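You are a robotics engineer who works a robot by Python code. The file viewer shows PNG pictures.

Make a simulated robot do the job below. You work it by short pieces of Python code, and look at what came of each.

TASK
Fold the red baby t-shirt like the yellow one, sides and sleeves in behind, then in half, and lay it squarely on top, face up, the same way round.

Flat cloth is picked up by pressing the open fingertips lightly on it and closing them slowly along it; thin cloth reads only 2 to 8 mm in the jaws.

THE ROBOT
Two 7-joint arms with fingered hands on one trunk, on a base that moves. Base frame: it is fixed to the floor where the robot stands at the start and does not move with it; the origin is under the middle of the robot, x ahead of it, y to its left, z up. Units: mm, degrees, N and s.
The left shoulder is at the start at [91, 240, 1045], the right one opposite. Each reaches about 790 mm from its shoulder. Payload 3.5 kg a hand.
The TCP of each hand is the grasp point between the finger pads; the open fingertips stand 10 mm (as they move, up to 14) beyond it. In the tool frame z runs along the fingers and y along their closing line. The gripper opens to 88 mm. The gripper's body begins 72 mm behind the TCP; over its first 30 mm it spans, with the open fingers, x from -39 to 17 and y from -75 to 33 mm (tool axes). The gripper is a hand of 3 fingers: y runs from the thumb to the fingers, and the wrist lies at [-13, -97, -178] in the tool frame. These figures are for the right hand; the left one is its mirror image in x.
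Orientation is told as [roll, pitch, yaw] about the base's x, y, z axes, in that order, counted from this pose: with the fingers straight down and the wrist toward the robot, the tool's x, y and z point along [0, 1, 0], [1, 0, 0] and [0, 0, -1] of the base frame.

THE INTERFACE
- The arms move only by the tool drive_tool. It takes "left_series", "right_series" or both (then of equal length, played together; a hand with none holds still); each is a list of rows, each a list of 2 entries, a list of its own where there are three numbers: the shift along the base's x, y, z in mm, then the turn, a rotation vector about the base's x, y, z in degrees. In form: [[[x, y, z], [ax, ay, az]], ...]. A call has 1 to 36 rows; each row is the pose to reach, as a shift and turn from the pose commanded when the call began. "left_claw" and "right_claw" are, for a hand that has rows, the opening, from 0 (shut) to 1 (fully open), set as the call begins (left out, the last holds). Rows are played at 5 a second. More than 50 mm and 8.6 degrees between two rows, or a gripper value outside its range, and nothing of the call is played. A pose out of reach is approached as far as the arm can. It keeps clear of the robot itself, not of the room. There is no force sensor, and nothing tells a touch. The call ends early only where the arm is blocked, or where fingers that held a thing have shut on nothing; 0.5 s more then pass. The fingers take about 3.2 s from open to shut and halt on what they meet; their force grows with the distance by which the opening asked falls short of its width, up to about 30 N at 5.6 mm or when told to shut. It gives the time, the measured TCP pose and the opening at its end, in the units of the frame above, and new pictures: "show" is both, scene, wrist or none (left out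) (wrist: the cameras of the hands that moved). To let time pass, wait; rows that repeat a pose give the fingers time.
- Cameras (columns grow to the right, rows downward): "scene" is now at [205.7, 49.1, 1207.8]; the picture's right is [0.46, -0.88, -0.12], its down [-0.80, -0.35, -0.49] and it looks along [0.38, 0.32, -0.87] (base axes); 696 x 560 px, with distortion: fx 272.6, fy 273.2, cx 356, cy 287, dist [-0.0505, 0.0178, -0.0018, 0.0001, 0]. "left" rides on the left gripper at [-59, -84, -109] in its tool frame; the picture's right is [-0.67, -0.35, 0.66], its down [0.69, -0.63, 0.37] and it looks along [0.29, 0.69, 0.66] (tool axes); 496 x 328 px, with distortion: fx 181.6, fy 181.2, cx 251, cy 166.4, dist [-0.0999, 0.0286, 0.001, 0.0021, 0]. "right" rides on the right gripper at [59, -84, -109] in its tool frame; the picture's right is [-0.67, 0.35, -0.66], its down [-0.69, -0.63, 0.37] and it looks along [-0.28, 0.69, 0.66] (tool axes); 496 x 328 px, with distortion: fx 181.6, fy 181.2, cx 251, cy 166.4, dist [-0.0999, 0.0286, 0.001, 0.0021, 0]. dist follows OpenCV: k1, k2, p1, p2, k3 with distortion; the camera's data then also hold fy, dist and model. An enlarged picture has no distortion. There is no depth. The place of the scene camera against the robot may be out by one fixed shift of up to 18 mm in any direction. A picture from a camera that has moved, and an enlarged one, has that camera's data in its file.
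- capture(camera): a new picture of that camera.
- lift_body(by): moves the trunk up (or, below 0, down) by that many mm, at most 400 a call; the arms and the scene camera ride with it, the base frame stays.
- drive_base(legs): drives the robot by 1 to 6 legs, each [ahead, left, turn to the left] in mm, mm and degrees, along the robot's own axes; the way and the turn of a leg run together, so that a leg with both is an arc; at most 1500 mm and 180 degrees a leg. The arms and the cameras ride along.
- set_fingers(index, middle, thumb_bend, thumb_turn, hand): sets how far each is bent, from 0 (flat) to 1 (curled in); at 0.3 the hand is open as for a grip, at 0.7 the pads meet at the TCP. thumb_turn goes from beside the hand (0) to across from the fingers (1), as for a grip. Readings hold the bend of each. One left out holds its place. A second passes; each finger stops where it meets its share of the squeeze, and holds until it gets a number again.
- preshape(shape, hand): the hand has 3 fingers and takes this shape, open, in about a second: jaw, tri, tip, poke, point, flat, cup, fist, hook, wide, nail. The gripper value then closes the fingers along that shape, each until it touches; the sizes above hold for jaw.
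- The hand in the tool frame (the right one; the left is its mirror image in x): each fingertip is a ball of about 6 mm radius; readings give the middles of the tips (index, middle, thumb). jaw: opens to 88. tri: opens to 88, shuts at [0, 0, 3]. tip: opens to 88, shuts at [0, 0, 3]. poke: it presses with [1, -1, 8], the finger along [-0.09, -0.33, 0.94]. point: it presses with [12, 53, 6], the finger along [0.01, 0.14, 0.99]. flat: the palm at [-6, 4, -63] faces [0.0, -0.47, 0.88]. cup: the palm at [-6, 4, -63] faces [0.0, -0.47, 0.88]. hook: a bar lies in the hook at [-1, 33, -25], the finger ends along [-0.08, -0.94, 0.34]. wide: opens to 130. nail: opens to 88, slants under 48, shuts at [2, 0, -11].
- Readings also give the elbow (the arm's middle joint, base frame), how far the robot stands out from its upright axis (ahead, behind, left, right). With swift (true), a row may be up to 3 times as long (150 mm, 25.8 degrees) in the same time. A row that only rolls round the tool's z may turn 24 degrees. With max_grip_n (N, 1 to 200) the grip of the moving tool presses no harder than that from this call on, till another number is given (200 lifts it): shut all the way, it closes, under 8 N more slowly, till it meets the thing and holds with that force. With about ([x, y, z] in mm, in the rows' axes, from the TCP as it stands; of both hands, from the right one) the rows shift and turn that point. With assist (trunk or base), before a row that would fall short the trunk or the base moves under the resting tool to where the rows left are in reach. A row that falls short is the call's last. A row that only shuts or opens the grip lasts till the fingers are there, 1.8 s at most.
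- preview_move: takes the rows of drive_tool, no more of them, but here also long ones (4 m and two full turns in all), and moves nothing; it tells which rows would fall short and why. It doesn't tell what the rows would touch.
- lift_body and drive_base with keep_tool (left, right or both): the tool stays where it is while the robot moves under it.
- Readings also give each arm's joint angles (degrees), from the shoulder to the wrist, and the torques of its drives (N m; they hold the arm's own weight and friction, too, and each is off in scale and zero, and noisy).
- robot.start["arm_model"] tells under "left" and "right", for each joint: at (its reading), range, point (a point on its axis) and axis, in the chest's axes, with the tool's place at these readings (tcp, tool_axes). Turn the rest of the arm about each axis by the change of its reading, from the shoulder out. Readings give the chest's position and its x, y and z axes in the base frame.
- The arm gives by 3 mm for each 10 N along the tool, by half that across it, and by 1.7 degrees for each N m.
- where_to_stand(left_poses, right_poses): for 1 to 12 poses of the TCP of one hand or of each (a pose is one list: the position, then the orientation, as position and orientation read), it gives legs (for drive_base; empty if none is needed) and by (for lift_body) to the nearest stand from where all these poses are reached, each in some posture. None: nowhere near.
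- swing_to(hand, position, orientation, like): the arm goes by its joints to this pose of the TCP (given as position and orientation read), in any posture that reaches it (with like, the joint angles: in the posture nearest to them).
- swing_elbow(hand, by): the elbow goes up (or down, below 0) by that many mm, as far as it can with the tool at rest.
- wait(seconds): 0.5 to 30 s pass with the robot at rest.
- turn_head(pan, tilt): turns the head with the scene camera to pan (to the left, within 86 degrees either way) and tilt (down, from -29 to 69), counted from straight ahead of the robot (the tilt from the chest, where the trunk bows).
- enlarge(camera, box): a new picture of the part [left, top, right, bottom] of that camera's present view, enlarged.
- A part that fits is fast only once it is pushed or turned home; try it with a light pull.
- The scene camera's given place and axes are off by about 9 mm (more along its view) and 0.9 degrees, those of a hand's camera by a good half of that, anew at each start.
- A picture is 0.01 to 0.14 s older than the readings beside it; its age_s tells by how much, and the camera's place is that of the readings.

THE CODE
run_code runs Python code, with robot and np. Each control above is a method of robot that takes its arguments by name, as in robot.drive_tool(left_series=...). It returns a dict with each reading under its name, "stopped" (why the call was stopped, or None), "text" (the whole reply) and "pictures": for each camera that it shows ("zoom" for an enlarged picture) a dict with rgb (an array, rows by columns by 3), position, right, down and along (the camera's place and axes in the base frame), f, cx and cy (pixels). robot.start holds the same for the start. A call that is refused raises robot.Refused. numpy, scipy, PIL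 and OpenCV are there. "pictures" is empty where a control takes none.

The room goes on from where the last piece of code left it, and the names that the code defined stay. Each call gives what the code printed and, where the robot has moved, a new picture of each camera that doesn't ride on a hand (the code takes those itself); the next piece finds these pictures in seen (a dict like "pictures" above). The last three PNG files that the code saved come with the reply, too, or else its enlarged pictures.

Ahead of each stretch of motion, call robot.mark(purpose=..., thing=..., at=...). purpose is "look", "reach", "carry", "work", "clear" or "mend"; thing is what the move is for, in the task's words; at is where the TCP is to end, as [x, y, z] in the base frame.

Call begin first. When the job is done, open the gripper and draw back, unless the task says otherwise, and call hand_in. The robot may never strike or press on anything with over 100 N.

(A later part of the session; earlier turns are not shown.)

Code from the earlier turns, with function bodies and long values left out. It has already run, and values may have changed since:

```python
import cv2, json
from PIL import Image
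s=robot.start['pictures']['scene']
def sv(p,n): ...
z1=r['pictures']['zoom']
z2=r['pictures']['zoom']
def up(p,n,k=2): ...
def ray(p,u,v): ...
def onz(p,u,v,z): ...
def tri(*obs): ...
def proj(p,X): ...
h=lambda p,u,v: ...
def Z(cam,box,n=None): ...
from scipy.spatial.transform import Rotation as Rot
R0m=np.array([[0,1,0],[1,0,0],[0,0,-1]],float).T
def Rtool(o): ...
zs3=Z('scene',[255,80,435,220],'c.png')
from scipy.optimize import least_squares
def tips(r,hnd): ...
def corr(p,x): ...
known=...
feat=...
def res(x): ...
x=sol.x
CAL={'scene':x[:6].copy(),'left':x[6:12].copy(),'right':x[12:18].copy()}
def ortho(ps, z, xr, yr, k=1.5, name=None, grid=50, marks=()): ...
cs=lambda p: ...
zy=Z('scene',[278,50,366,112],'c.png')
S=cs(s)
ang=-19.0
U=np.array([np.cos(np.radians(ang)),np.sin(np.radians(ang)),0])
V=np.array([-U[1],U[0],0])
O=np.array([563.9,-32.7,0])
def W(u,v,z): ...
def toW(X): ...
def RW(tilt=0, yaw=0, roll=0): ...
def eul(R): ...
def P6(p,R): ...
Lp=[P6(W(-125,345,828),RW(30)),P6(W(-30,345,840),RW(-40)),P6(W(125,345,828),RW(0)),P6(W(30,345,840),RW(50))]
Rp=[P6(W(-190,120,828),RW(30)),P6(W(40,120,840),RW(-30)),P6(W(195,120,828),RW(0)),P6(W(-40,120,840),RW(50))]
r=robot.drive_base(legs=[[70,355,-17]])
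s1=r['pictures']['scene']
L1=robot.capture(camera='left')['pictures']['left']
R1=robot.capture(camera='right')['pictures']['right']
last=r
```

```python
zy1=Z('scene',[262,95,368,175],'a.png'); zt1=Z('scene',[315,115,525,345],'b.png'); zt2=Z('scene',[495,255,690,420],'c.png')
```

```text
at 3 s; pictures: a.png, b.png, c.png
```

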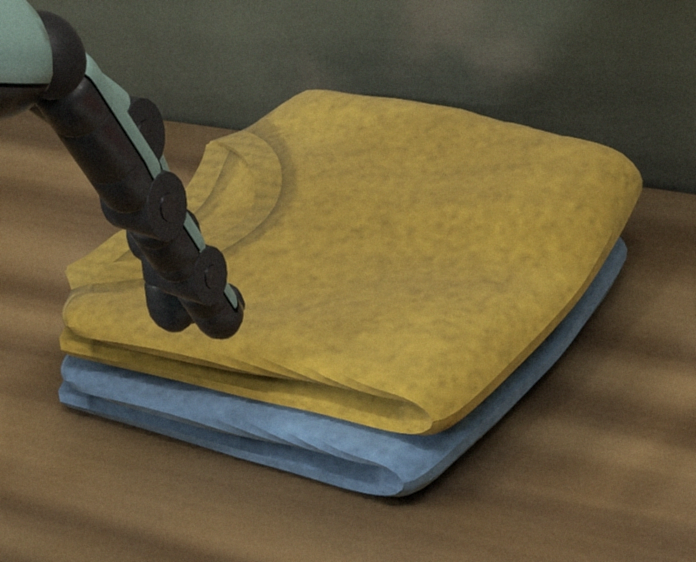

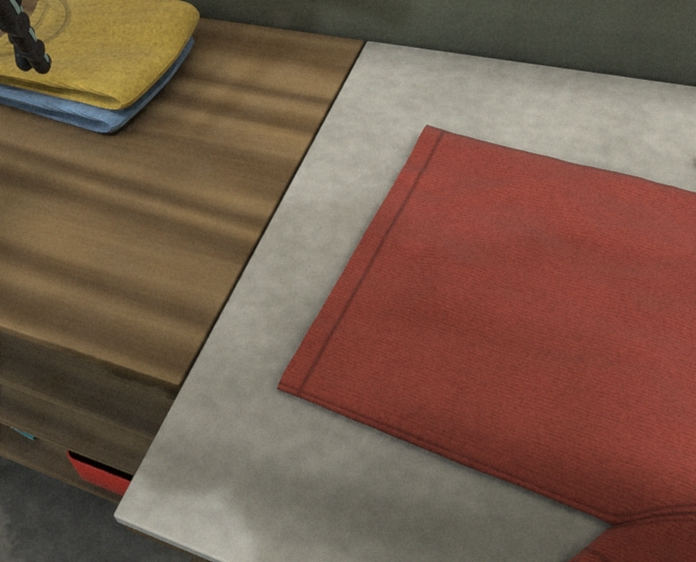

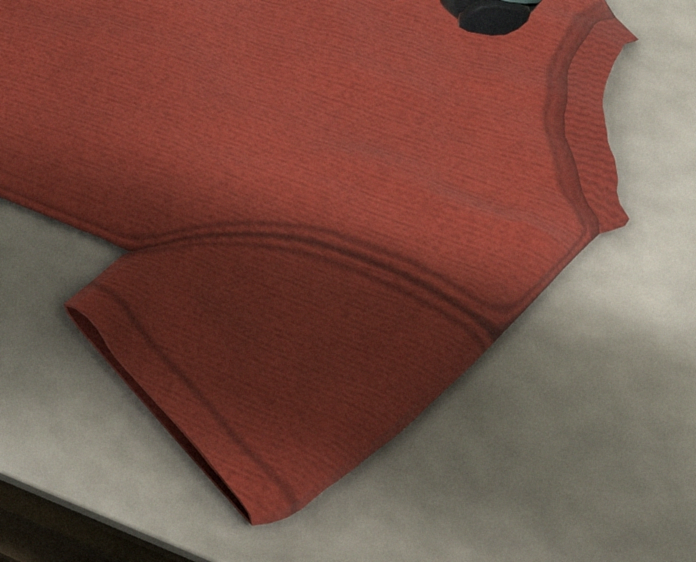

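```python
feat['hemN']+=[('s',zt1,277,388),('r',)+h(R1,131,305)]
feat['hemF']+=[('s',zt1,427,125),('r',)+h(R1,364,181),('l',)+h(L1,658,107)]
feat['slvNlo']+=[('s',zt2,65,304),('r',)+h(R1,296,506)]
feat['slvNhi']+=[('s',zt2,252,524),('r',)+h(R1,329,619)]
feat['colN']+=[('s',zt2,628,221)];feat['colF']+=[('s',zt2,637,39)]
feat['pitN']+=[('s',zt2,132,251)];feat['seamN']+=[('s',zt2,498,337)]
feat['mFL']+=[('s',zt1,367,42),('l',)+h(L1,549,153),('r',)+h(R1,362,111)]
feat['mNL']+=[('s',zt1,114,515)]
feat['ycolF']=[('s',zy,274,132),('s',zy1,209,142)]
feat['ycolN']=[('s',zy,88,226),('s',zy1,66,268)]
feat['yhemN']=[('s',zy,59,298),('s',zy1,61,347)]
feat['ybhemN']=[('s',zy,58,357),('s',zy1,59,401)]
feat['yFL']=[('s',zy,381,93),('s',zy1,308,90)]
feat['yNR']=[('s',zy,333,402),('s',zy1,432,420)]
feat['ybNR']=[('s',zy,305,467),('s',zy1,402,482)]
feat['yFR']=[('s',zy,641,215),('s',zy1,642,182)]
names=list(feat)
def res(x):
    c={'s':x[0:6],'l':x[6:12],'r':x[12:18]};zm=x[18];P=x[19:].reshape(-1,3);o=[]
    for k,p,u,v,X,sg in known: o+=list((proj(corr(p,c[k]),X)[0]-[u,v])/sg)
    for n,X in zip(names,P):
        for k,p,u,v in feat[n]: o+=list((proj(corr(p,c[k]),X)[0]-[u,v])/(6 if n[0]=='y' else 2.5 if k=='s' else 1.0))
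        if n[0]!='y':o.append((X[2]-zm)/0.3 if n[0]=='m' else (X[2]-zm-4)/3)
    o+=list(c['s']/[12,12,14,.6,.6,.6])+list(c['l']/[3,3,4,.35,.35,.35])+list(c['r']/[3,3,4,.35,.35,.35])
    return np.array(o)
x0=np.r_[x[:19],np.concatenate([onz(feat[n][0][1],*feat[n][0][2:],830) for n in names])]
sol=least_squares(res,x0);x=sol.x
print(x[:18].reshape(3,6).round(2).tolist(),x[18],sol.cost)
for n,X in zip(names,x[19:].reshape(-1,3)):print(n,X,toW(X))
print(np.abs(res(x)).max())
print(np.sqrt(np.diag(np.linalg.inv(sol.jac.T@sol.jac)))[:19])
CAL={'scene':x[:6].copy(),'left':x[6:12].copy(),'right':x[12:18].copy()};ZM=x[18]
def orthoW(ps,z,ur,vr,k=2,name=None,grid=50,marks=()):
    H=int((ur[1]-ur[0])*k);Wd=int((vr[1]-vr[0])*k)
    A,B=np.meshgrid(ur[1]-np.arange(H)/k,vr[1]-np.arange(Wd)/k,indexing='ij')
    P=O+A.reshape(-1,1)*U+B.reshape(-1,1)*V+[0,0,z]
    out=np.zeros((H,Wd,3),np.uint8)
    for p in ps:
        uv=proj(p,P).reshape(H,Wd,2).astype(np.float32);hh,ww=p['rgb'].shape[:2]
        m=(uv[...,0]>=0)&(uv[...,0]<=ww-1)&(uv[...,1]>=0)&(uv[...,1]<=hh-1)&(((P-p['position'])@p['along']).reshape(H,Wd)>0)
        out[m]=cv2.remap(np.ascontiguousarray(p['rgb']),uv[...,0],uv[...,1],cv2.INTER_CUBIC)[m]
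    o2=out.copy()
    for g in range(int(np.ceil(ur[0]/grid))*grid,int(ur[1]),grid):
        r=int((ur[1]-g)*k);cv2.line(o2,(0,r),(Wd,r),(0,255,255),1)
        for im in(out,o2):cv2.putText(im,str(g),(2,r-2),0,.4,(255,255,255),1)
    for g in range(int(np.ceil(vr[0]/grid))*grid,int(vr[1]),grid):
        c=int((vr[1]-g)*k);cv2.line(o2,(c,0),(c,H),(0,255,255),1)
        for im in(out,o2):cv2.putText(im,str(g),(c+2,12),0,.4,(255,255,255),1)
    out=(out*.75+o2*.25).astype(np.uint8)
    for m in marks: cv2.circle(out,(int((vr[1]-m[1])*k),int((ur[1]-m[0])*k)),3,(0,0,255),-1)
    if name: Image.fromarray(out).save(name)
orthoW([cs(s1),cs(zt1),cs(zt2)],ZM+4,(-270,290),(-60,440),1.8,'a.png')
orthoW([cs(zy1)],853,(0,250),(600,860),3,'b.png')
```

```text
[[5.75, 15.54, 9.14, -0.24, -0.4, -0.21], [1.23, -1.08, 1.07, -0.12, 0.15, -0.02], [4.51, -1.12, 3.69, -0.2, -0.02, -0.02]] 820.0139785515667 27.002387041551295
hemN [551.3 351.5 822.3] [-136.9  359.1  822.3]
hemF [803.6 264.3 829.2] [129.9 358.9 829.2]
slvNlo [455.7 185.2 825.4] [-173.2  170.8  825.4]
slvNhi [386.7 130.6 822.6] [-220.8   96.7  822.6]
colN [518.6 -16.1 822. ] [-48.2   1.  822. ]
colF [605.9 -45.2 822.5] [ 43.8   1.8 822.5]
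pitN [482.6 158.9 822.4] [-139.3  154.7  822.4]
seamN [465.2  40.3 823.5] [-117.1   36.9  823.5]
mFL [931.4 315.6 820. ] [234.1 449.  820. ]
mNR [325.1 -43.9 820.1] [-222.2  -88.4  820.1]
mNL [450.3 440.8 820. ] [-261.6  410.7  820. ]
mFR [ 806.8 -168.3  820. ] [273.8 -49.1 820. ]
ycolF [965.1 644.9 846. ] [158.8 771.3 846. ]
ycolN [881.8 672.2 849.5] [ 71.1 770.  849.5]
yhemN [848.8 665.4 842. ] [ 42.1 752.8 842. ]
ybhemN [847.9 674.4 822.3] [ 38.3 761.1 822.3]
yFL [990.2 611.2 850.1] [193.4 747.6 850.1]
yNR [803.4 517.6 846.7] [ 47.3 598.3 846.7]
ybNR [797.7 530.7 828.3] [ 37.7 608.8 828.3]
yFR [934.8 473.1 845.5] [186.1 599.  845.5]
1.8801629949141443
[1.4 1.  0.7 0.1 0.2 0.1 1.1 1.  1.2 0.2 0.2 0.2 1.  0.9 1.3 0.1 0.2 0.1 1.2]
at 3 s; pictures: a.png, b.png
```

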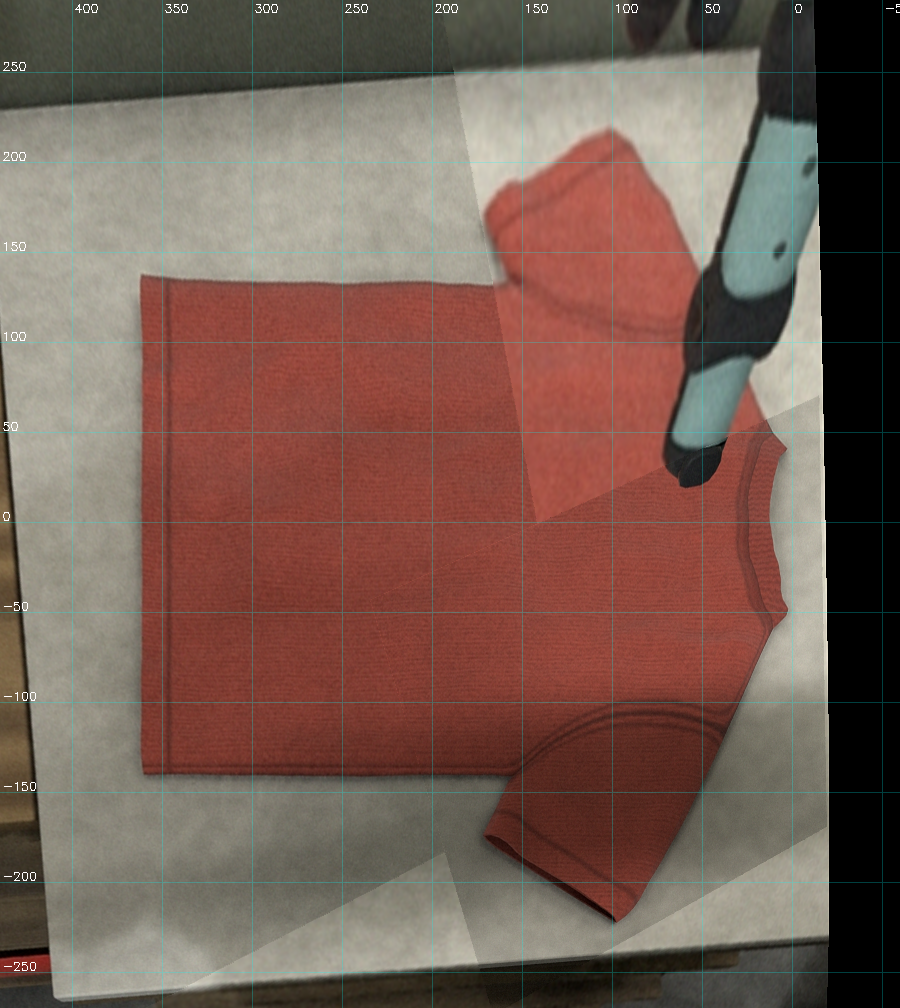

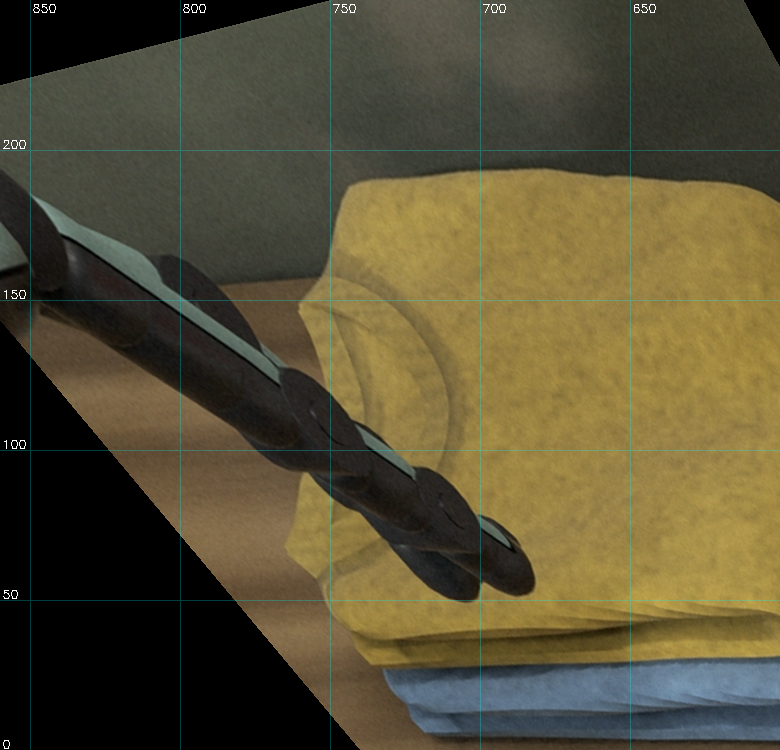

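```python
from scipy.spatial.transform import Slerp
from scipy.interpolate import PchipInterpolator
ZM=820.0
CMD={hn:(np.array(last[hn+'_position'],float),Rtool(last[hn+'_orientation'])) for hn in('left','right')}
def resync(r):
    for hn in CMD: CMD[hn]=(np.array(r[hn+'_position'],float),Rtool(r[hn+'_orientation']))
def path(hn,wps,n,ease=True,ts=None,start=None):
    p0,Rr=start or CMD[hn]
    P=np.array([p0]+[w[0] for w in wps]);Rs=Rot.from_matrix([Rr]+[w[1] for w in wps])
    if ts is None:
        d=np.maximum(np.linalg.norm(np.diff(P,axis=0),axis=1),5*np.degrees((Rs[1:]*Rs[:-1].inv()).magnitude()))+1e-6
        ts=np.r_[0,np.cumsum(d)]/d.sum()
    else: ts=np.r_[0,ts]
    t=np.arange(1,n+1)/n
    if ease: t=0.5*t+0.5*(3*t*t-2*t**3)
    t=np.clip(t,0,1)
    return list(zip(PchipInterpolator(ts,P)(t),Slerp(ts,Rs)(t).as_matrix()))
def rows(hn,poses):
    p0,Rr=CMD[hn]
    return [[[float(a) for a in p-p0],[float(a) for a in Rot.from_matrix(R@Rr.T).as_rotvec(degrees=True)]] for p,R in poses]
def args(L,R):
    a={}
    if L is not None:a['left_series']=rows('left',L)
    if R is not None:a['right_series']=rows('right',R)
    return a
def prev(L=None,R=None):
    r=robot.preview_move(**args(L,R));print(r['text']);return r
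def rep(r):
    for hn in('left','right'):
        T=tips(r,hn)
        print(hn,'tcp',toW(r[hn+'_position']),'err',toW(r[hn+'_position'])-toW(CMD[hn][0]),'rot err',np.degrees(Rot.from_matrix(Rtool(r[hn+'_orientation'])@CMD[hn][1].T).magnitude()).round(1),'w',r[hn+'_width'],'elbow',toW(r[hn+'_elbow']))
        print('   tips',[toW(t).round(1).tolist() for t in T],'tool',r[hn+'_fingertips'],'bend',r[hn+'_bend'])
        print('   q',r[hn+'_joint angles'],'tq',r[hn+'_joint torques'])
    print('stopped',r['stopped'],'t',r['time'],'chest',r['chest position'])
def go(L=None,R=None,lc=None,rc=None,**k):
    global last
    a=args(L,R)
    if lc is not None:a['left_claw']=lc
    if rc is not None:a['right_claw']=rc
    r=robot.drive_tool(**a,**k);last=r
    if L is not None:CMD['left']=L[-1]
    if R is not None:CMD['right']=R[-1]
    rep(r)
    ex=[l for l in r['text'].split('\n') if not l.startswith(('left_','right_','time','trunk tr','robot x','stands','chest','head'))]
    if ex:print(ex)
    return r
print(toW(CMD['left'][0]),toW(CMD['right'][0]),toW([116.6,340.4,0]))
Lw=[(W(-129,340,850),RW(0,-12)),(W(-120,340,829),RW(0,-12)),(W(-78,340,865),RW(-22,-6)),(W(-40,340,845),RW(-45,0))]
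Rw=[(W(-190,122,850),RW(0,-5)),(W(-180,122,829),RW(0,-5)),(W(-78,122,910),RW(-20,0)),(W(22,122,845),RW(-45,0))]
_=prev(Lw,Rw)
```

```text
[-105.1  564.2  954.9] [-135.8  175.7 1043.4] [-544.4  207.1    0. ]
left hand would fall short: row 2, 3, 4 (row 2: joint 1, 2 at its end (1 is at the shoulder); short by 24.0 mm and 0.0 degrees; another posture of the arm reaches the last pose; with assist the robot looks for a place from which the rows are in reach)
right hand would fall short: row 1, 2 (row 1: joint 4 at its end (1 is at the shoulder); short by 113.0 mm and 4.0 degrees; another posture of the arm reaches the last pose; with assist the robot looks for a place from which the rows are in reach)
left fingertips at the last pose, as now bent (base frame): [[665.0, 285.0, 811.0], [669.0, 298.0, 810.0], [601.0, 313.0, 882.0]]
right fingertips at the last pose, as now bent (base frame): [[656.0, 68.0, 810.0], [651.0, 55.0, 809.0], [588.0, 86.0, 881.0]]
at 3 s; pictures: scene
```

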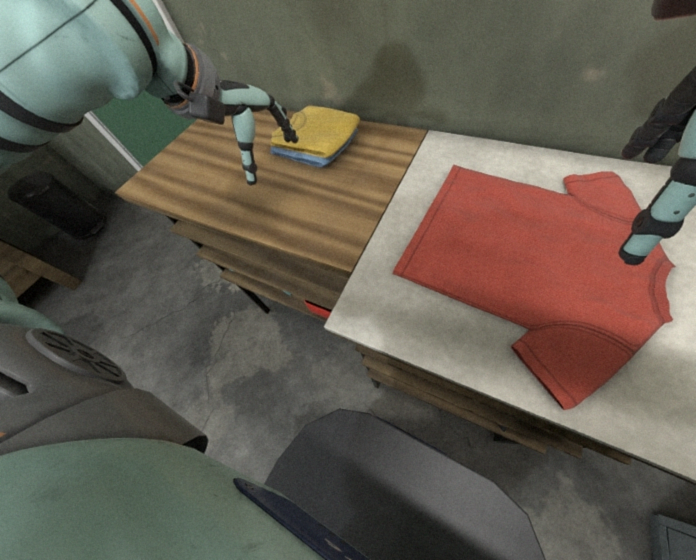

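```python
AM=robot.start['arm_model']
def rodr(a,t):
    K=np.array([[0,-a[2],a[1]],[a[2],0,-a[0]],[-a[1],a[0],0]]);return np.eye(3)+np.sin(t)*K+(1-np.cos(t))*K@K
MD={}
for hn in AM:
    m=AM[hn];ax=np.array(m['axis']);ax/=np.linalg.norm(ax,axis=1)[:,None]
    Rt=Rot.from_matrix(np.array(m['tool_axes']).T).as_matrix()
    MD[hn]=dict(at=np.array(m['at']),rg=np.array(m['range']),pt=np.array(m['point']),ax=ax,tcp=np.array(m['tcp']),Rt=Rt)
def chest(r): return np.array(r['chest position']),Rot.from_matrix(np.array(r['chest axes']).T).as_matrix()
def fk(hn,q,ch):
    m=MD[hn];R=ch[1].copy();t=ch[0].copy();pts=[];axs=[]
    for i in range(7):
        pts.append(R@m['pt'][i]+t);axs.append(R@m['ax'][i])
        Ri=rodr(m['ax'][i],np.radians(q[i]-m['at'][i]));t=t+R@(m['pt'][i]-Ri@m['pt'][i]);R=R@Ri
    return R@m['tcp']+t,R@m['Rt'],np.array(pts),np.array(axs)
def ik(hn,p,Rg,q0,ch,mg=3,it=80,center=0.0):
    q=np.array(q0,float);rg=MD[hn]['rg'];lo,hi=rg[:,0]+mg,rg[:,1]-mg;q=np.clip(q,lo,hi)
    for k in range(it):
        t,R,pts,axs=fk(hn,q,ch)
        e=np.r_[p-t,200*cv2.Rodrigues(Rg@R.T)[0].ravel()]
        if np.linalg.norm(e)<.3 and (center==0 or k>3):break
        J=np.vstack([np.cross(axs,t-pts).T,200*axs.T])
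        for _ in range(3):
            dq=J.T@np.linalg.solve(J@J.T+100*np.eye(6),e)
            bad=((q>=hi)&(dq>0))|((q<=lo)&(dq<0))
            if not bad.any():break
            J[:,bad]=0
        dq=np.degrees(dq)
        if center and k<4:
            g=-((q-rg.mean(1))/(np.diff(rg)[:,0]/2))**5
            dq+=center*(np.eye(7)-np.linalg.pinv(J)@J)@g
        dq*=min(1,20/(np.abs(dq).max()+1e-9));q=np.clip(q+dq,lo,hi)
    return q,np.linalg.norm(e),pts
ch=chest(last)
for hn in MD:
    t,R,pts,axs=fk(hn,last[hn+'_joint angles'],ch);print(t,last[hn+'_position'],eul(R),[toW(p) for p in pts])
rng=np.random.default_rng(0)
def sols(hn,p,R,ch,n=60):
    rg=MD[hn]['rg'];out=[]
    for i in range(n):
        q,e,pts=ik(hn,p,R,rng.uniform(rg[:,0],rg[:,1]),ch)
        if e<1: out.append((q,pts))
    return out
for hn,w in(('left',Lw),('right',Rw)):
  for j in (1,3):
    ss=sols(hn,*w[j],ch);print(hn,j,len(ss))
    ss.sort(key=lambda a:(a[0][5]>0,a[0][4]>0,a[1][3][2]))
    for q,pts in ss[::2]:print('  ',q.round(0),toW(pts[3]).round(0))
```

```text
[644.9 535.  957.8] [648.2, 535.0, 954.9] [ -0.1  -0.1 -17.1] [array([-457.6,  384.6, 1045.1]), array([-455.7,  452. , 1044.4]), array([-452.8,  542.2, 1047.3]), array([-419.1,  751.6, 1063.7]), array([-338. ,  708.6, 1091.6]), array([-205.8,  573.1, 1135.5]), array([-172.6,  574.1, 1091.6])]
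[ 489.2  177.7 1046.2] [492.7, 177.6, 1043.4] [ -0.    0.1 -17. ] [array([-446.6,   38.8, 1045.4]), array([-422.8,  -17.7, 1073.3]), array([-358.7,  -57.8, 1122.6]), array([-199.1, -125.5, 1246. ]), array([-195.7,  -29.8, 1250.8]), array([-235.2,  158.7, 1224.2]), array([-202.2,  159.8, 1180.2])]
left 1 10
   [  29.   -8.   -9.  140.   62. -161.   68.] [-361.  391.  762.]
   [  28.  -20.   -5.  140.   45. -152.   47.] [-377.  336.  775.]
   [  36.   18.  -19.  141.   82. -158.   96.] [-316.  516.  781.]
   [  38.   25.  -23.  141.   82. -151.   99.] [-302.  549.  799.]
   [ 29. -13.  -7. 140.  98. 158. 102.] [-368.  367.  766.]
left 3 16
   [  74.   35.  -37.   87.  140. -159.  124.] [-173.  546.  945.]
   [  76.   37.  -41.   87.  136. -150.  117.] [-171.  554.  958.]
   [  80.   42.  -49.   88.  133. -138.  109.] [-167.  565.  982.]
   [ 115.   49. -105.   88.  141.  -85.   76.] [-163.  552. 1142.]
   [ 134.   39. -136.   87.  161.  -65.   54.] [-171.  486. 1210.]
   [  95.   49.  -74.   88. -119.  111. -159.] [-162.  577. 1057.]
   [ 127.   44. -124.   88.  -69.   72. -156.] [-167.  517. 1186.]
   [ 137.   35. -144.   87.  -44.   61. -166.] [-175.  462. 1222.]
right 1 0
right 3 17
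   [ 126.  -18.  131.   69.  -72. -103.   12.] [-194.  179. 1095.]
   [131. -13. 144.  68. -86. -94.  11.] [-189.  169. 1122.]
   [  99.   42.  -78.   69.  134. -110.   85.] [-126.  -91. 1063.]
   [110.  42. -98.  69. 143. -95.  76.] [-126.  -79. 1109.]
   [  94.   40.  -68.   69. -127.  117. -169.] [-127.  -91. 1040.]
   [  97.   41.  -73.   69. -121.  113. -167.] [-126.  -91. 1052.]
   [ 121.   38. -120.   69.  -71.   82. -164.] [-132.  -50. 1152.]
   [130. -14. 142.  68.  39.  96. 133.] [-190.  171. 1117.]
   [131. -13. 144.  68.  37.  94. 134.] [-189.  169. 1122.]
at 3 s; pictures: none, as the robot has not moved
```

```python
def chest_guess(dz,du=0,dv=0):
    f=1-dz/316
    hd=Rot.from_euler('z',-17.1,degrees=True)
    return np.array([116.6,340.4,0])+hd.apply([53*f,1,1054.3+dz])+du*U+dv*V,(hd*Rot.from_euler('y',15.2*f,degrees=True)).as_matrix()
def dense(w,n=4):
    out=[w[0]]
    for a,b in zip(w[:-1],w[1:]):
        sl=Slerp([0,1],Rot.from_matrix([a[1],b[1]]))
        for t in np.arange(1,n+1)/n: out.append((a[0]*(1-t)+b[0]*t,sl(t).as_matrix()))
    return out
def track(hn,poses,q,ch):
    Q=[];E=[];El=[]
    for p,R in poses:
        q,e,pts=ik(hn,p,R,q,ch,center=10,it=30);Q.append(q);E.append(e);El.append(toW(pts[3]))
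        if e>2:break
    return np.array(Q),np.array(E),np.array(El)
def best(hn,w,ch,n=30,show=True):
    D=dense(w);rg=MD[hn]['rg'];o={}
    for q,pts in sols(hn,*D[0],ch,n):
        Q,E,El=track(hn,D,q,ch)
        if E.max()<2:
            mg=np.minimum(Q-rg[:,0],rg[:,1]-Q).min()
            key=(Q[0,5]>0,Q[0,2]>60)
            if key not in o or mg>o[key][0]:o[key]=(mg,Q,El)
    for k,(mg,Q,El) in o.items():print('   ',hn,'mg',round(mg),Q[0].round(0),Q[-1].round(0),'elb z',El[:,2].min().round(),El[:,2].max().round())
    if not o:print('   ',hn,'none')
    return o
A={'left':Lw[1:],'right':Rw[1:]}
B={'left':[(W(114,340,829),RW(0,0)),(W(72,340,865),RW(15)),(W(35,340,845),RW(35))],'right':[(W(175,122,829),RW(0)),(W(72,122,910),RW(15)),(W(-28,122,845),RW(35))]}
C={'left':[(W(55,40,829),RW(0,-80)),(W(55,185,960),RW(0,-80,-15)),(W(55,335,850),RW(0,-80,-35))],'right':[(W(-60,40,829),RW(0,80)),(W(-60,185,960),RW(0,80,-15)),(W(-60,335,850),RW(0,80,-35))]}
for dz in(0,80,160):
    ch=chest_guess(dz)
    for nm,Tk in(('A',A),('B',B),('C',C)):
        print(dz,nm)
        for hn in Tk:best(hn,Tk[hn],ch,20)
```

```text
0 A
    left mg 3 [ 143.   48. -141.  141.   45.  -54.  148.] [109.  50. -97.  87. 138. -92.  80.] elb z 1119.0 1252.0
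    right none
0 B
    left mg 23 [  62.    8.   -5.   84.   40. -112.   55.] [ 37.  22. -26. 121.   9. -85.  66.] elb z 789.0 858.0
    left mg 8 [ 63. -10.  17.  85. 128. 109. 145.] [ 27. -15.  -3. 121. 142.  70. 160.] elb z 767.0 858.0
    right mg 5 [ 76. -11.  31.  66. 125.  94. 152.] [ 15. -15. -18. 132. 128.  73. 167.] elb z 757.0 907.0
    right mg 12 [ 72.  -4.  16.  66.  15. -98.  39.] [ 26.  11. -29. 132.  -2. -93.  63.] elb z 755.0 896.0
0 C
    left mg 20 [109.   3. -90.  32. 144. -59. -27.] [ 60.  41. -25.  71. 140. -81. -41.] elb z 905.0 1064.0
    left mg 17 [  93.   -6.  -26.   31. -144.   82.  115.] [ 59.  40. -23.  71. -89.  83.  92.] elb z 902.0 991.0
    right mg 18 [  42.   39.   -5.  113. -146.  121.  105.] [ 107.   10.  -75.   67. -128.  104.  147.] elb z 847.0 1059.0
    right mg 30 [  42.   43.   -8.  113.  116. -115.    6.] [ 104.    8.  -69.   66.  114. -109.   34.] elb z 860.0 1048.0
80 A
    left mg 11 [ 111.   50. -127.  133.   41.  -67.  141.] [ 95.  43. -94.  79. 128. -88.  76.] elb z 1141.0 1217.0
    right mg 4 [  32.   29.  -52.  140.   63. -152.  134.] [  80.   29.  -58.   56.  114. -116.   81.] elb z 877.0 1055.0
80 B
    left mg 35 [ 56.  18. -24.  75.  42. -91.  59.] [ 31.  26. -36. 109.  -3. -70.  76.] elb z 874.0 944.0
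    left mg 5 [ 54.  -6.   9.  74. 141.  92. 159.] [ 18. -18.  -1. 109. 151.  48. 164.] elb z 847.0 919.0
    right mg 22 [ 79.  28. -62.  53.  62. -68.  70.] [  46.   41.  -66.  122.    8. -103.  117.] elb z 940.0 1048.0
80 C
    left none
    right mg 22 [  33.   38.  -13.  105. -142.  105.  104.] [  95.    3.  -77.   58. -132.   96.  146.] elb z 914.0 1091.0
    right mg 24 [  32.   26.   -2.  104.  103. -121.   -6.] [  88.    1.  -64.   58.   97. -106.   25.] elb z 882.0 1057.0
160 A
    left mg 17 [  5.  -2. -14. 118.  25. -94.  28.] [  50.   -1.    0.   63.   62. -144.   70.] elb z 909.0 1003.0
    right mg 17 [  21.   29.  -55.  127.   33. -119.  111.] [  70.   13.  -40.   33.   87. -109.   63.] elb z 947.0 1094.0
160 B
    left mg 45 [ 59.  22. -48.  58.  44. -66.  63.] [ 32.  28. -49.  94. -16. -61.  95.] elb z 969.0 1052.0
    left mg 3 [ 51. -11.  21.  58. 142.  69. 163.] [ 13. -19.   4.  93. 159.  29. 167.] elb z 929.0 1006.0
    right mg 16 [ 80.  11. -93.  18.  86. -40.  51.] [ 47.  38. -80. 106.   0. -95. 131.] elb z 1026.0 1177.0
160 C
    left none
    right mg 14 [ 29.  35. -21.  92.  96. -90. -27.] [ 78.  -9. -64.  40.  84. -93.  10.] elb z 986.0 1105.0
    right mg 17 [ 49.  58. -61.  93. -99.  53. 118.] [  87.   -6.  -86.   40. -123.   82.  143.] elb z 1098.0 1171.0
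at 3 s; pictures: none, as the robot has not moved
```

```python
robot.mark(purpose='reach',thing='near side and sleeve of the red t-shirt',at=[float(a) for a in W(-129,340,850)])
r=robot.lift_body(by=130);
r=robot.turn_head(pan=0,tilt=58);last=r;resync(r);print(r['text'])
s2=r['pictures']['scene'];print(toW(s2['position']))
ch=chest(r);print(chest_guess(130))
oo={}
for nm,Tk in(('A',A),('B',B)):
    for hn in Tk:oo[nm,hn]=best(hn,Tk[hn],ch,30)
```

```text
time: 6.3
left_position: [647.9, 534.7, 1085.1]
left_orientation: [-0.1, 0.0, -17.1]
left_width: 87.6
left_shape: jaw
left_bend: [0.3, 0.3, 0.3, 0.97]
left_fingertips: [[-4.8, 49.4, 2.1], [9.3, 50.0, 2.2], [0.0, -49.7, 1.1]]
left_joint angles: [-11.3, 133.6, 9.6, 121.0, 100.7, -37.3, 62.3]
left_joint torques: [8.52, 4.45, 5.86, -3.88, -0.14, 0.23, 0.09]
left_elbow: [360.0, 745.0, 1388.0]
right_position: [492.5, 176.7, 1173.5]
right_orientation: [-0.1, 0.3, -17.1]
right_width: 87.7
right_shape: jaw
right_bend: [0.3, 0.3, 0.3, 0.97]
right_fingertips: [[5.6, 48.8, 2.1], [-9.3, 51.0, 2.2], [0.0, -50.4, 1.0]]
right_joint angles: [127.8, 55.6, -87.0, 123.5, -121.5, 95.1, -112.2]
right_joint torques: [13.49, 4.36, 5.14, -0.97, -0.43, 0.02, -0.08]
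right_elbow: [282.0, -68.0, 1399.0]
trunk travel left (down, up): [-269.0, 186.0]
robot x, y, heading: [116.5, 340.3, -17.2]
stands out: [510.0, 230.0, 540.0, 400.0]
chest position: [122.6, 340.3, 1193.0]
chest axes: [[0.951, -0.2943, -0.0948], [0.2956, 0.9553, -0.0009], [0.0908, -0.0271, 0.9955]]
head pan, tilt: [-0.1, 58.1]
[-417.9  212.9 1353.2]
(array([ 146.7,  332.2, 1184.3]), array([[ 0.9,  0.3,  0.1],
       [-0.3,  1. , -0. ],
       [-0.2,  0. ,  1. ]]))
    left mg 26 [ 21.  30. -36. 118.  41. -95.  66.] [  62.   22.  -45.   58.   98. -119.   76.] elb z 938.0 1056.0
    left mg 14 [  8.  -0. -14. 117. 148.  99. 152.] [ 54.  -8.  17.  58. 113. 142. 129.] elb z 891.0 1007.0
    right none
    left mg 50 [ 79.  27. -92.  53.  69. -47.  75.] [ 49.  38. -72.  93.  -2. -72. 118.] elb z 1025.0 1132.0
    left mg 3 [ 60. -18.  45.  53. 130.  63. 155.] [ 16. -20.   6.  92. 158.  32. 165.] elb z 915.0 1025.0
    right none
at 6 s; pictures: scene
```

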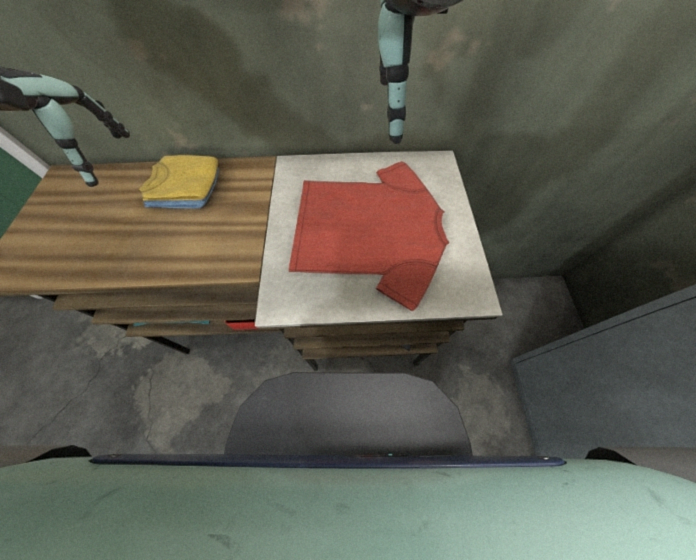

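```python
za=Z('scene',[245,140,515,335],'a.png'); zb=Z('scene',[130,140,230,220],'b.png')
PT={n:X for n,X in zip(names,x[19:].reshape(-1,3))}
for n in('mFL','mFR','mNL','mNR','hemN','colN','slvNhi'):print(n,proj(cs(za),PT[n]))
print('cab',toW(onz(cs(s2),515,360,0)),toW(onz(cs(s2),515,360,500)),toW(onz(cs(s2),562,275,0)),toW(onz(cs(s2),690,288,500)))
print('base',toW(onz(cs(s2),350,373,250)),toW(onz(cs(s2),350,373,350)),'legs',toW(onz(cs(s2),315,368,0)),toW(onz(cs(s2),188,353,0)))
for du in(0,30,50):
    c2=(ch[0]+du*U,ch[1]);print(du)
    for tl in(-30,-45):
        best('right',Rw[1:3]+[(W(22,122,845),RW(tl))],c2,20)
    best('right',B['right'],c2,20)
```

```text
mFL [[90.1 73. ]]
mFR [[538.2  58.5]]
mNL [[ 36.6 502.4]]
mNR [[666.  476.2]]
hemN [[123.3 365.4]]
colN [[528.2 292.7]]
slvNhi [[434.1 465.8]]
cab [-140.3 -558.8    0. ] [-247.6 -272.7  500. ] [ 347.4 -937.6    0. ] [  19.5 -951.2  500. ]
base [-262.5  240.   250. ] [-277.6  236.9  350. ] legs [-207.7  416.8    0. ] [-164.4 1060.3    0. ]
0
    right mg 17 [  71.   41. -100.  127.   57. -109.  155.] [ 75.  29. -74.  58.  99. -85.  72.] elb z 1112.0 1174.0
    right none
    right none
30
    right mg 13 [  32.   36.  -67.  131.   46. -128.  131.] [  62.   28.  -54.   69.   87. -102.   80.] elb z 967.0 1064.0
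    right mg 5 [-14. -12. -29. 129. 119.  96. 167.] [ 49. -13.  16.  69. 119. 125. 142.] elb z 902.0 989.0
    right mg 12 [  65.   41.  -98.  132.   58. -118.  159.] [  75.   23.  -71.   45.  114. -100.   68.] elb z 1084.0 1158.0
    right mg 33 [ 71.  18. -65.  38.  58. -55.  62.] [ 34.  36. -67. 111.  -5. -91. 116.] elb z 973.0 1087.0
50
    right mg 10 [  56.   40.  -92.  134.   58. -127.  158.] [ 69.  35. -69.  77.  94. -92.  85.] elb z 1046.0 1133.0
    right mg 10 [  61.   40.  -96.  134.   59. -125.  162.] [  73.   27.  -71.   55.  113. -100.   74.] elb z 1065.0 1146.0
    right mg 31 [ 57.  11. -28.  49.  33. -70.  55.] [ 14.  24. -47. 113. -21. -75.  89.] elb z 911.0 1026.0
at 6 s; pictures: a.png, b.png
```

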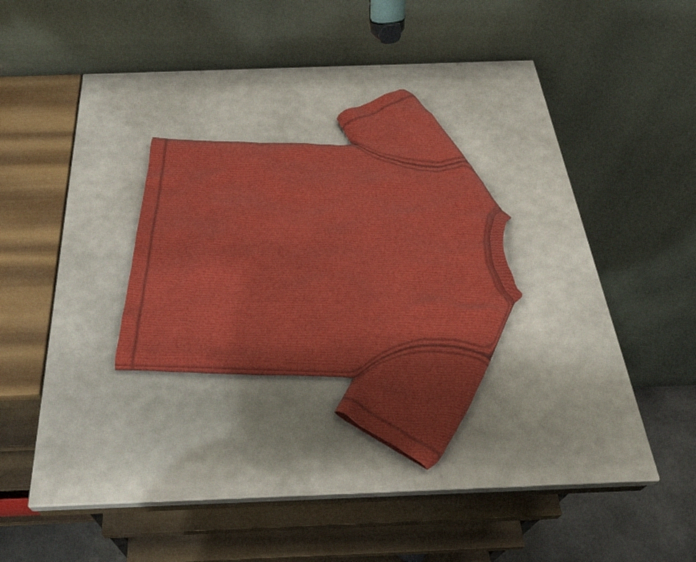

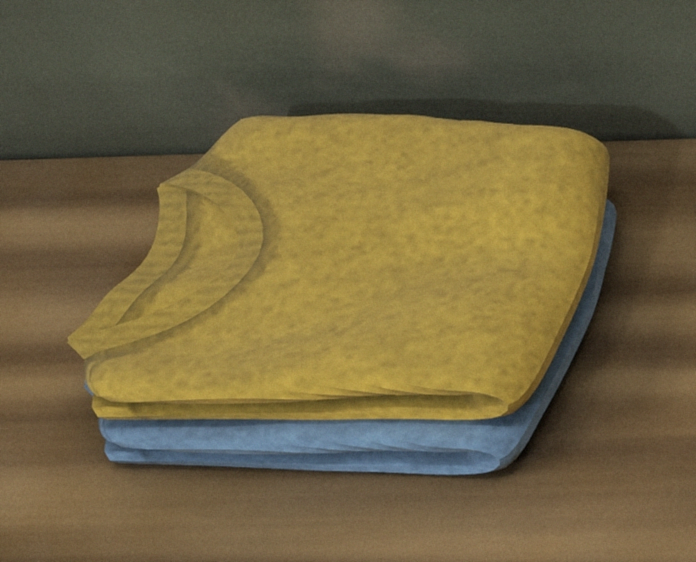

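```python
print('cab',toW(tri((cs(s),550,505),(cs(s1),655,515),(cs(s2),515,360))[0]),tri((cs(s),550,505),(cs(s1),655,515),(cs(s2),515,360))[1])
CAL0=CAL['scene'].copy()
def pnp(obs,x0=None):
    x0=CAL['scene'] if x0 is None else x0
    def f(c): return np.r_[np.concatenate([(proj(corr(p,c),X)[0]-[u,v])/sg for p,u,v,X,sg in obs]),(c-x0)/[6,6,6,.2,.2,.2]]
    so=least_squares(f,x0);print(so.x.round(2).tolist(),so.fun.round(1));return so.x
CAL['scene']=pnp([(za,82,74,PT['mFL'],2),(za,533,61,PT['mFR'],3),(za,29,506,PT['mNL'],1.5),(za,660,480,PT['mNR'],1.5),(za,115,369,PT['hemN'],1.5),(za,522,296,PT['colN'],1.5),(za,429,468,PT['slvNhi'],1.5),(za,511,217,PT['colF'],1.5)])
orthoW([cs(s2),cs(za)],ZM+4,(-270,290),(-60,440),1.8,'a.png')
print([toW(tri((corr(zy,CAL0),*a),(corr(zy1,CAL0),*b),(cs(zb),*c))[0]) for a,b,c in(((274,132),(209,142),(158,188)),((88,226),(66,268),(68,341)),((59,298),(61,347),(97,418)),((58,357),(59,401),(110,462)),((381,93),(308,90),(243,118)),((333,402),(432,420),(508,405)))])
hov={'left':(W(-129,340,905),RW(0,-12)),'right':(W(-190,122,905),RW(0,0))}
for hn,q0 in(('left',[21,30,-36,118,41,-95,66]),('right',[35,36,-60,128,45,-120,120])):
    q,e,pts=ik(hn,*hov[hn],q0,ch,center=5);print(hn,q,e,toW(pts[3]))
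    qa=np.array(last[hn+'_joint angles'])
    for t in np.linspace(0,1,9):
        p,R,pts,_=fk(hn,qa*(1-t)+q*t,ch);print('  ',toW(p),'zaxis',R[:,2],'wr',toW(pts[6]),'el',toW(pts[3]))
```

```text
cab [-149.4 -532.1   32.7] [5.7, 5.2, 7.0]
[9.71, 13.09, 11.31, -0.21, -0.25, -0.18] [ 0.9  0.2  0.  -0.2 -0.3  0.3  0.1 -0.3  0.7 -0.3  0.3 -0.5 -0.8  0.8 -0.3 -0.2  0.7 -0.4  0.4  0.1  0.8  0.2]
[array([155. , 766.2, 848. ]), array([ 67.5, 763.7, 852.4]), array([ 38.6, 747. , 844.7]), array([ 34.9, 754.9, 825.3]), array([189.4, 742.1, 852.5]), array([ 45.1, 594.9, 848.7])]
left [  25.4   28.   -30.   127.9   55.8 -116.    74.4] 0.0014098128525122425 [-376.6  570.   943.6]
   [-108.8  562.6 1087.5] zaxis [ 0. -0. -1.] wr [-173.2  573.2 1221.3] el [-447.5  668.4 1388.2]
   [-125.7  603.3 1060.1] zaxis [-0.  0. -1.] wr [-188.   610.4 1195.1] el [-470.2  710.3 1337.2]
   [-140.1  622.1 1020.7] zaxis [-0.  0. -1.] wr [-198.5  628.6 1157.5] el [-483.2  738.2 1275.1]
   [-148.8  617.7  976.4] zaxis [-0.1  0.  -1. ] wr [-202.6  626.  1115. ] el [-485.3  750.3 1206.8]
   [-150.7  591.4  934.8] zaxis [-0.1  0.  -1. ] wr [-200.5  602.7 1074.6] el [-476.5  745.5 1137.3]
   [-146.7  545.9  902.4] zaxis [-0.1  0.  -1. ] wr [-194.3  560.8 1042.7] el [-458.1  723.6 1072.1]
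   [-139.3  485.4  884.7] zaxis [-0.1  0.  -1. ] wr [-187.5  503.8 1024.3] el [-432.8  685.6 1015.8]
   [-132.   415.   885.1] zaxis [-0.1  0.  -1. ] wr [-184.1  436.8 1022.8] el [-404.3  633.4  972.1]
   [-129.  340.  905.] zaxis [-0.  0. -1.] wr [-188.7  365.7 1038.9] el [-376.6  570.   943.6]
right [  32.4   32.   -50.9  137.9   64.2 -142.7  125.1] 0.0013255163468958245 [-325.7 -149.   963.2]
   [-139.5  173.6 1175.3] zaxis [-0. -0. -1.] wr [-202.5  158.9 1309.3] el [-256.3 -125.2 1398.4]
   [-218.   260.9 1130.3] zaxis [-0.3  0.6 -0.8] wr [-216.5  182.4 1256.7] el [-224.  -124.2 1350.7]
   [-278.1  326.9 1162. ] zaxis [-0.3  1.  -0.1] wr [-235.8  200.1 1227.3] el [-201.7 -125.7 1295.9]
   [-263.7  355.  1220.1] zaxis [0.2 0.9 0.5] wr [-241.9  208.  1214. ] el [-191.  -129.2 1236.4]
   [-188.7  342.4 1231.3] zaxis [0.8 0.5 0.4] wr [-230.9  203.7 1197.6] el [-193.  -134.  1174.8]
   [-116.5  298.8 1168.8] zaxis [ 1.   0.1 -0.1] wr [-215.7  187.9 1164.9] el [-208.1 -139.2 1113.8]
   [ -96.9  239.4 1064.5] zaxis [ 0.8 -0.1 -0.7] wr [-213.   163.9 1118.9] el [-236.  -144.  1056.5]
   [-132.   177.2  967.6] zaxis [ 0.3 -0.1 -0.9] wr [-228.2  136.2 1073.4] el [-275.8 -147.5 1005.5]
   [-190.  122.  905.] zaxis [ 0.  0. -1.] wr [-253.7  109.3 1038.9] el [-325.7 -149.   963.2]
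at 6 s; pictures: a.png
```

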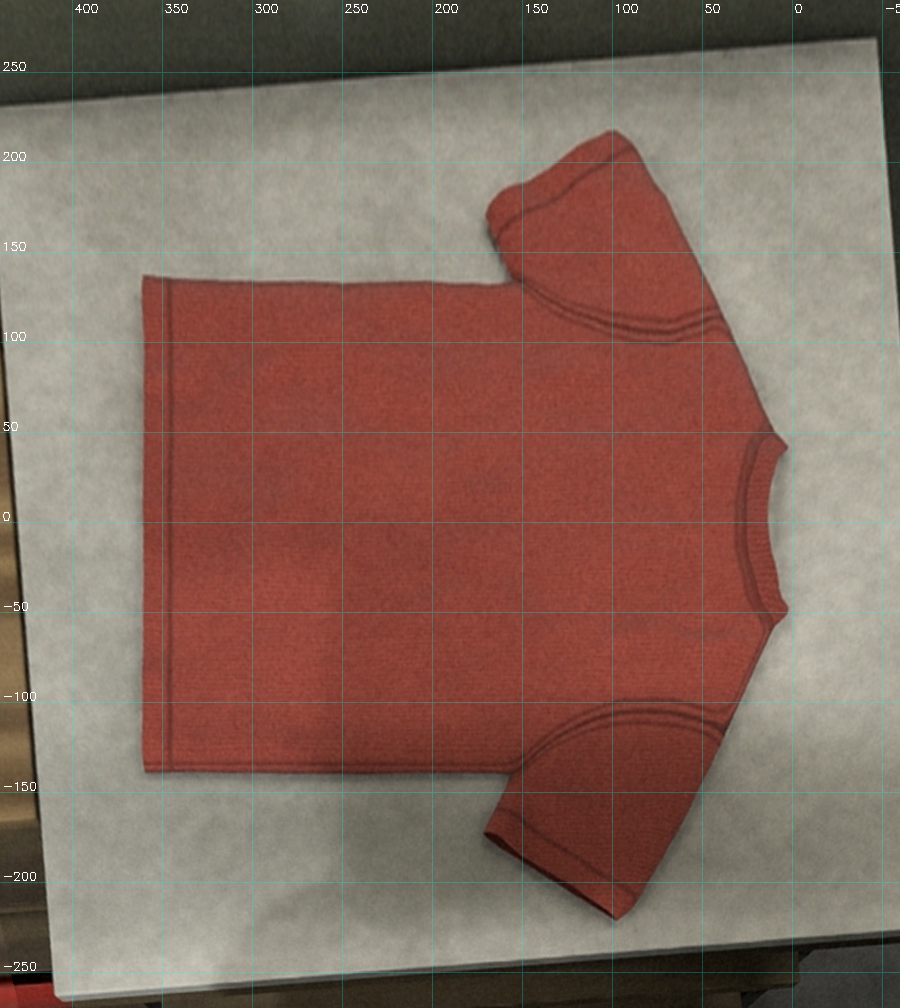

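```python
robot.mark(purpose='reach',thing='near sleeve of the red t-shirt',at=[float(a) for a in hov['right'][0]])
try:
    p=P6(*hov['right']);r=robot.swing_to(hand='right',position=p[:3],orientation=p[3:],like=[45,37,-70,136,62,-130,135]);CMD['right']=hov['right'];last=r
    robot.mark(purpose='reach',thing='near hem corner of the red t-shirt',at=[float(a) for a in hov['left'][0]])
    p=P6(*hov['left']);r=robot.swing_to(hand='left',position=p[:3],orientation=p[3:],like=[28,35,-35,128,58,-112,80]);CMD['left']=hov['left'];last=r
except robot.Refused as e: print('refused',e)
rep(last)
```

```text
left tcp [-129.3  340.1  905.4] err [-0.3  0.1  0.4] rot err 0.4 w 87.6 elbow [-360.2  594.8  966. ]
   tips [[-81.9, 325.4, 903.1], [-78.4, 339.1, 903.0], [-178.0, 350.2, 904.5]] tool [[-4.8, 49.4, 2.1], [9.3, 50.0, 2.2], [0.0, -49.7, 1.1]] bend [0.3, 0.3, 0.3, 0.97]
   q [29.2, 34.2, -35.0, 128.9, 58.1, -113.8, 81.0] tq [10.74, 1.91, 4.94, 4.72, -0.24, 0.09, 0.11]
right tcp [-189.   121.8  903.6] err [ 1.  -0.2 -1.4] rot err 0.1 w 87.8 elbow [-277.4 -170.9 1020. ]
   tips [[-140.2, 127.4, 901.4], [-138.0, 112.5, 901.3], [-239.4, 121.8, 902.7]] tool [[5.6, 48.8, 2.1], [-9.3, 51.0, 2.2], [0.0, -50.4, 1.0]] bend [0.3, 0.3, 0.3, 0.97]
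   q [45.1, 40.5, -62.7, 138.8, 68.8, -136.3, 136.9] tq [10.89, 4.47, 4.62, 2.88, -0.48, -0.06, -0.07]
stopped None t 13.8 chest [122.3, 339.4, 1193.0]
at 14 s; pictures: scene
```

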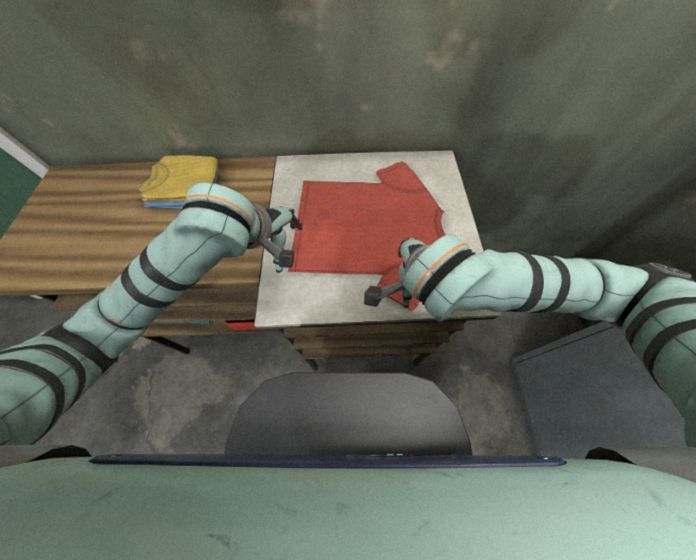

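```python
L=path('left',[(W(-131,340,842),RW(3,-12))],10);R=path('right',[(W(-192,121,842),RW(3,-8))],10)
_=prev(L,R)
robot.mark(purpose='reach',thing='near hem corner and cuff of the red t-shirt',at=[float(a) for a in L[-1][0]])
r=go(L,R,lc=0.36,rc=0.36)
def hv(n1='a.png',n2='b.png',bl=[190,110,340,260],br=[156,110,306,260]):
    a=Z('left',bl);b=Z('right',br)
    Image.fromarray(a['rgb']).resize((992,648),Image.LANCZOS).save(n1);Image.fromarray(b['rgb']).resize((992,648),Image.LANCZOS).save(n2)
    return a,b
a,b=hv()
cl=lambda p:corr(p,CAL['left']);cr=lambda p:corr(p,CAL['right'])
```

```text
every row is in reach
left fingertips at the last pose, as now bent (base frame): [[590.0, 302.0, 842.0], [598.0, 313.0, 842.0], [508.0, 357.0, 838.0]]
right fingertips at the last pose, as now bent (base frame): [[468.0, 126.0, 843.0], [462.0, 113.0, 842.0], [377.0, 167.0, 838.0]]
left tcp [-131.4  340.2  842.1] err [-0.4  0.2  0.1] rot err 0.3 w 30.3 elbow [-395.4  601.8  952. ]
   tips [[-111.2, 330.5, 839.8], [-108.1, 345.0, 840.2], [-152.5, 345.4, 837.7]] tool [[-5.3, 21.7, 3.3], [9.5, 21.7, 3.2], [0.6, -21.9, 3.3]] bend [0.56, 0.56, 0.57, 1.0]
   q [22.7, 35.2, -41.3, 123.8, 39.3, -95.3, 73.4] tq [9.99, 1.72, 5.0, 5.15, -0.23, 0.24, 0.09]
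right tcp [-191.   121.2  840.9] err [ 1.   0.2 -1.1] rot err 0.2 w 31.7 elbow [-301.8 -164.5  990. ]
   tips [[-169.0, 123.2, 839.2], [-170.7, 109.4, 838.7], [-213.7, 124.5, 838.0]] tool [[5.0, 21.4, 2.8], [-8.9, 21.6, 3.2], [0.1, -23.1, 1.8]] bend [0.55, 0.56, 0.56, 1.0]
   q [39.5, 37.6, -70.9, 131.1, 51.1, -131.1, 140.8] tq [10.89, 3.66, 4.17, 3.33, -0.45, -0.11, -0.14]
stopped None t 16.3 chest [122.1, 339.5, 1192.9]
["left joints allow a turn about the tool's z of: [300.0, -60.0]", "right joints allow a turn about the tool's z of: [50.0, -230.0]"]
at 16 s; pictures: scene, a.png, b.png
```

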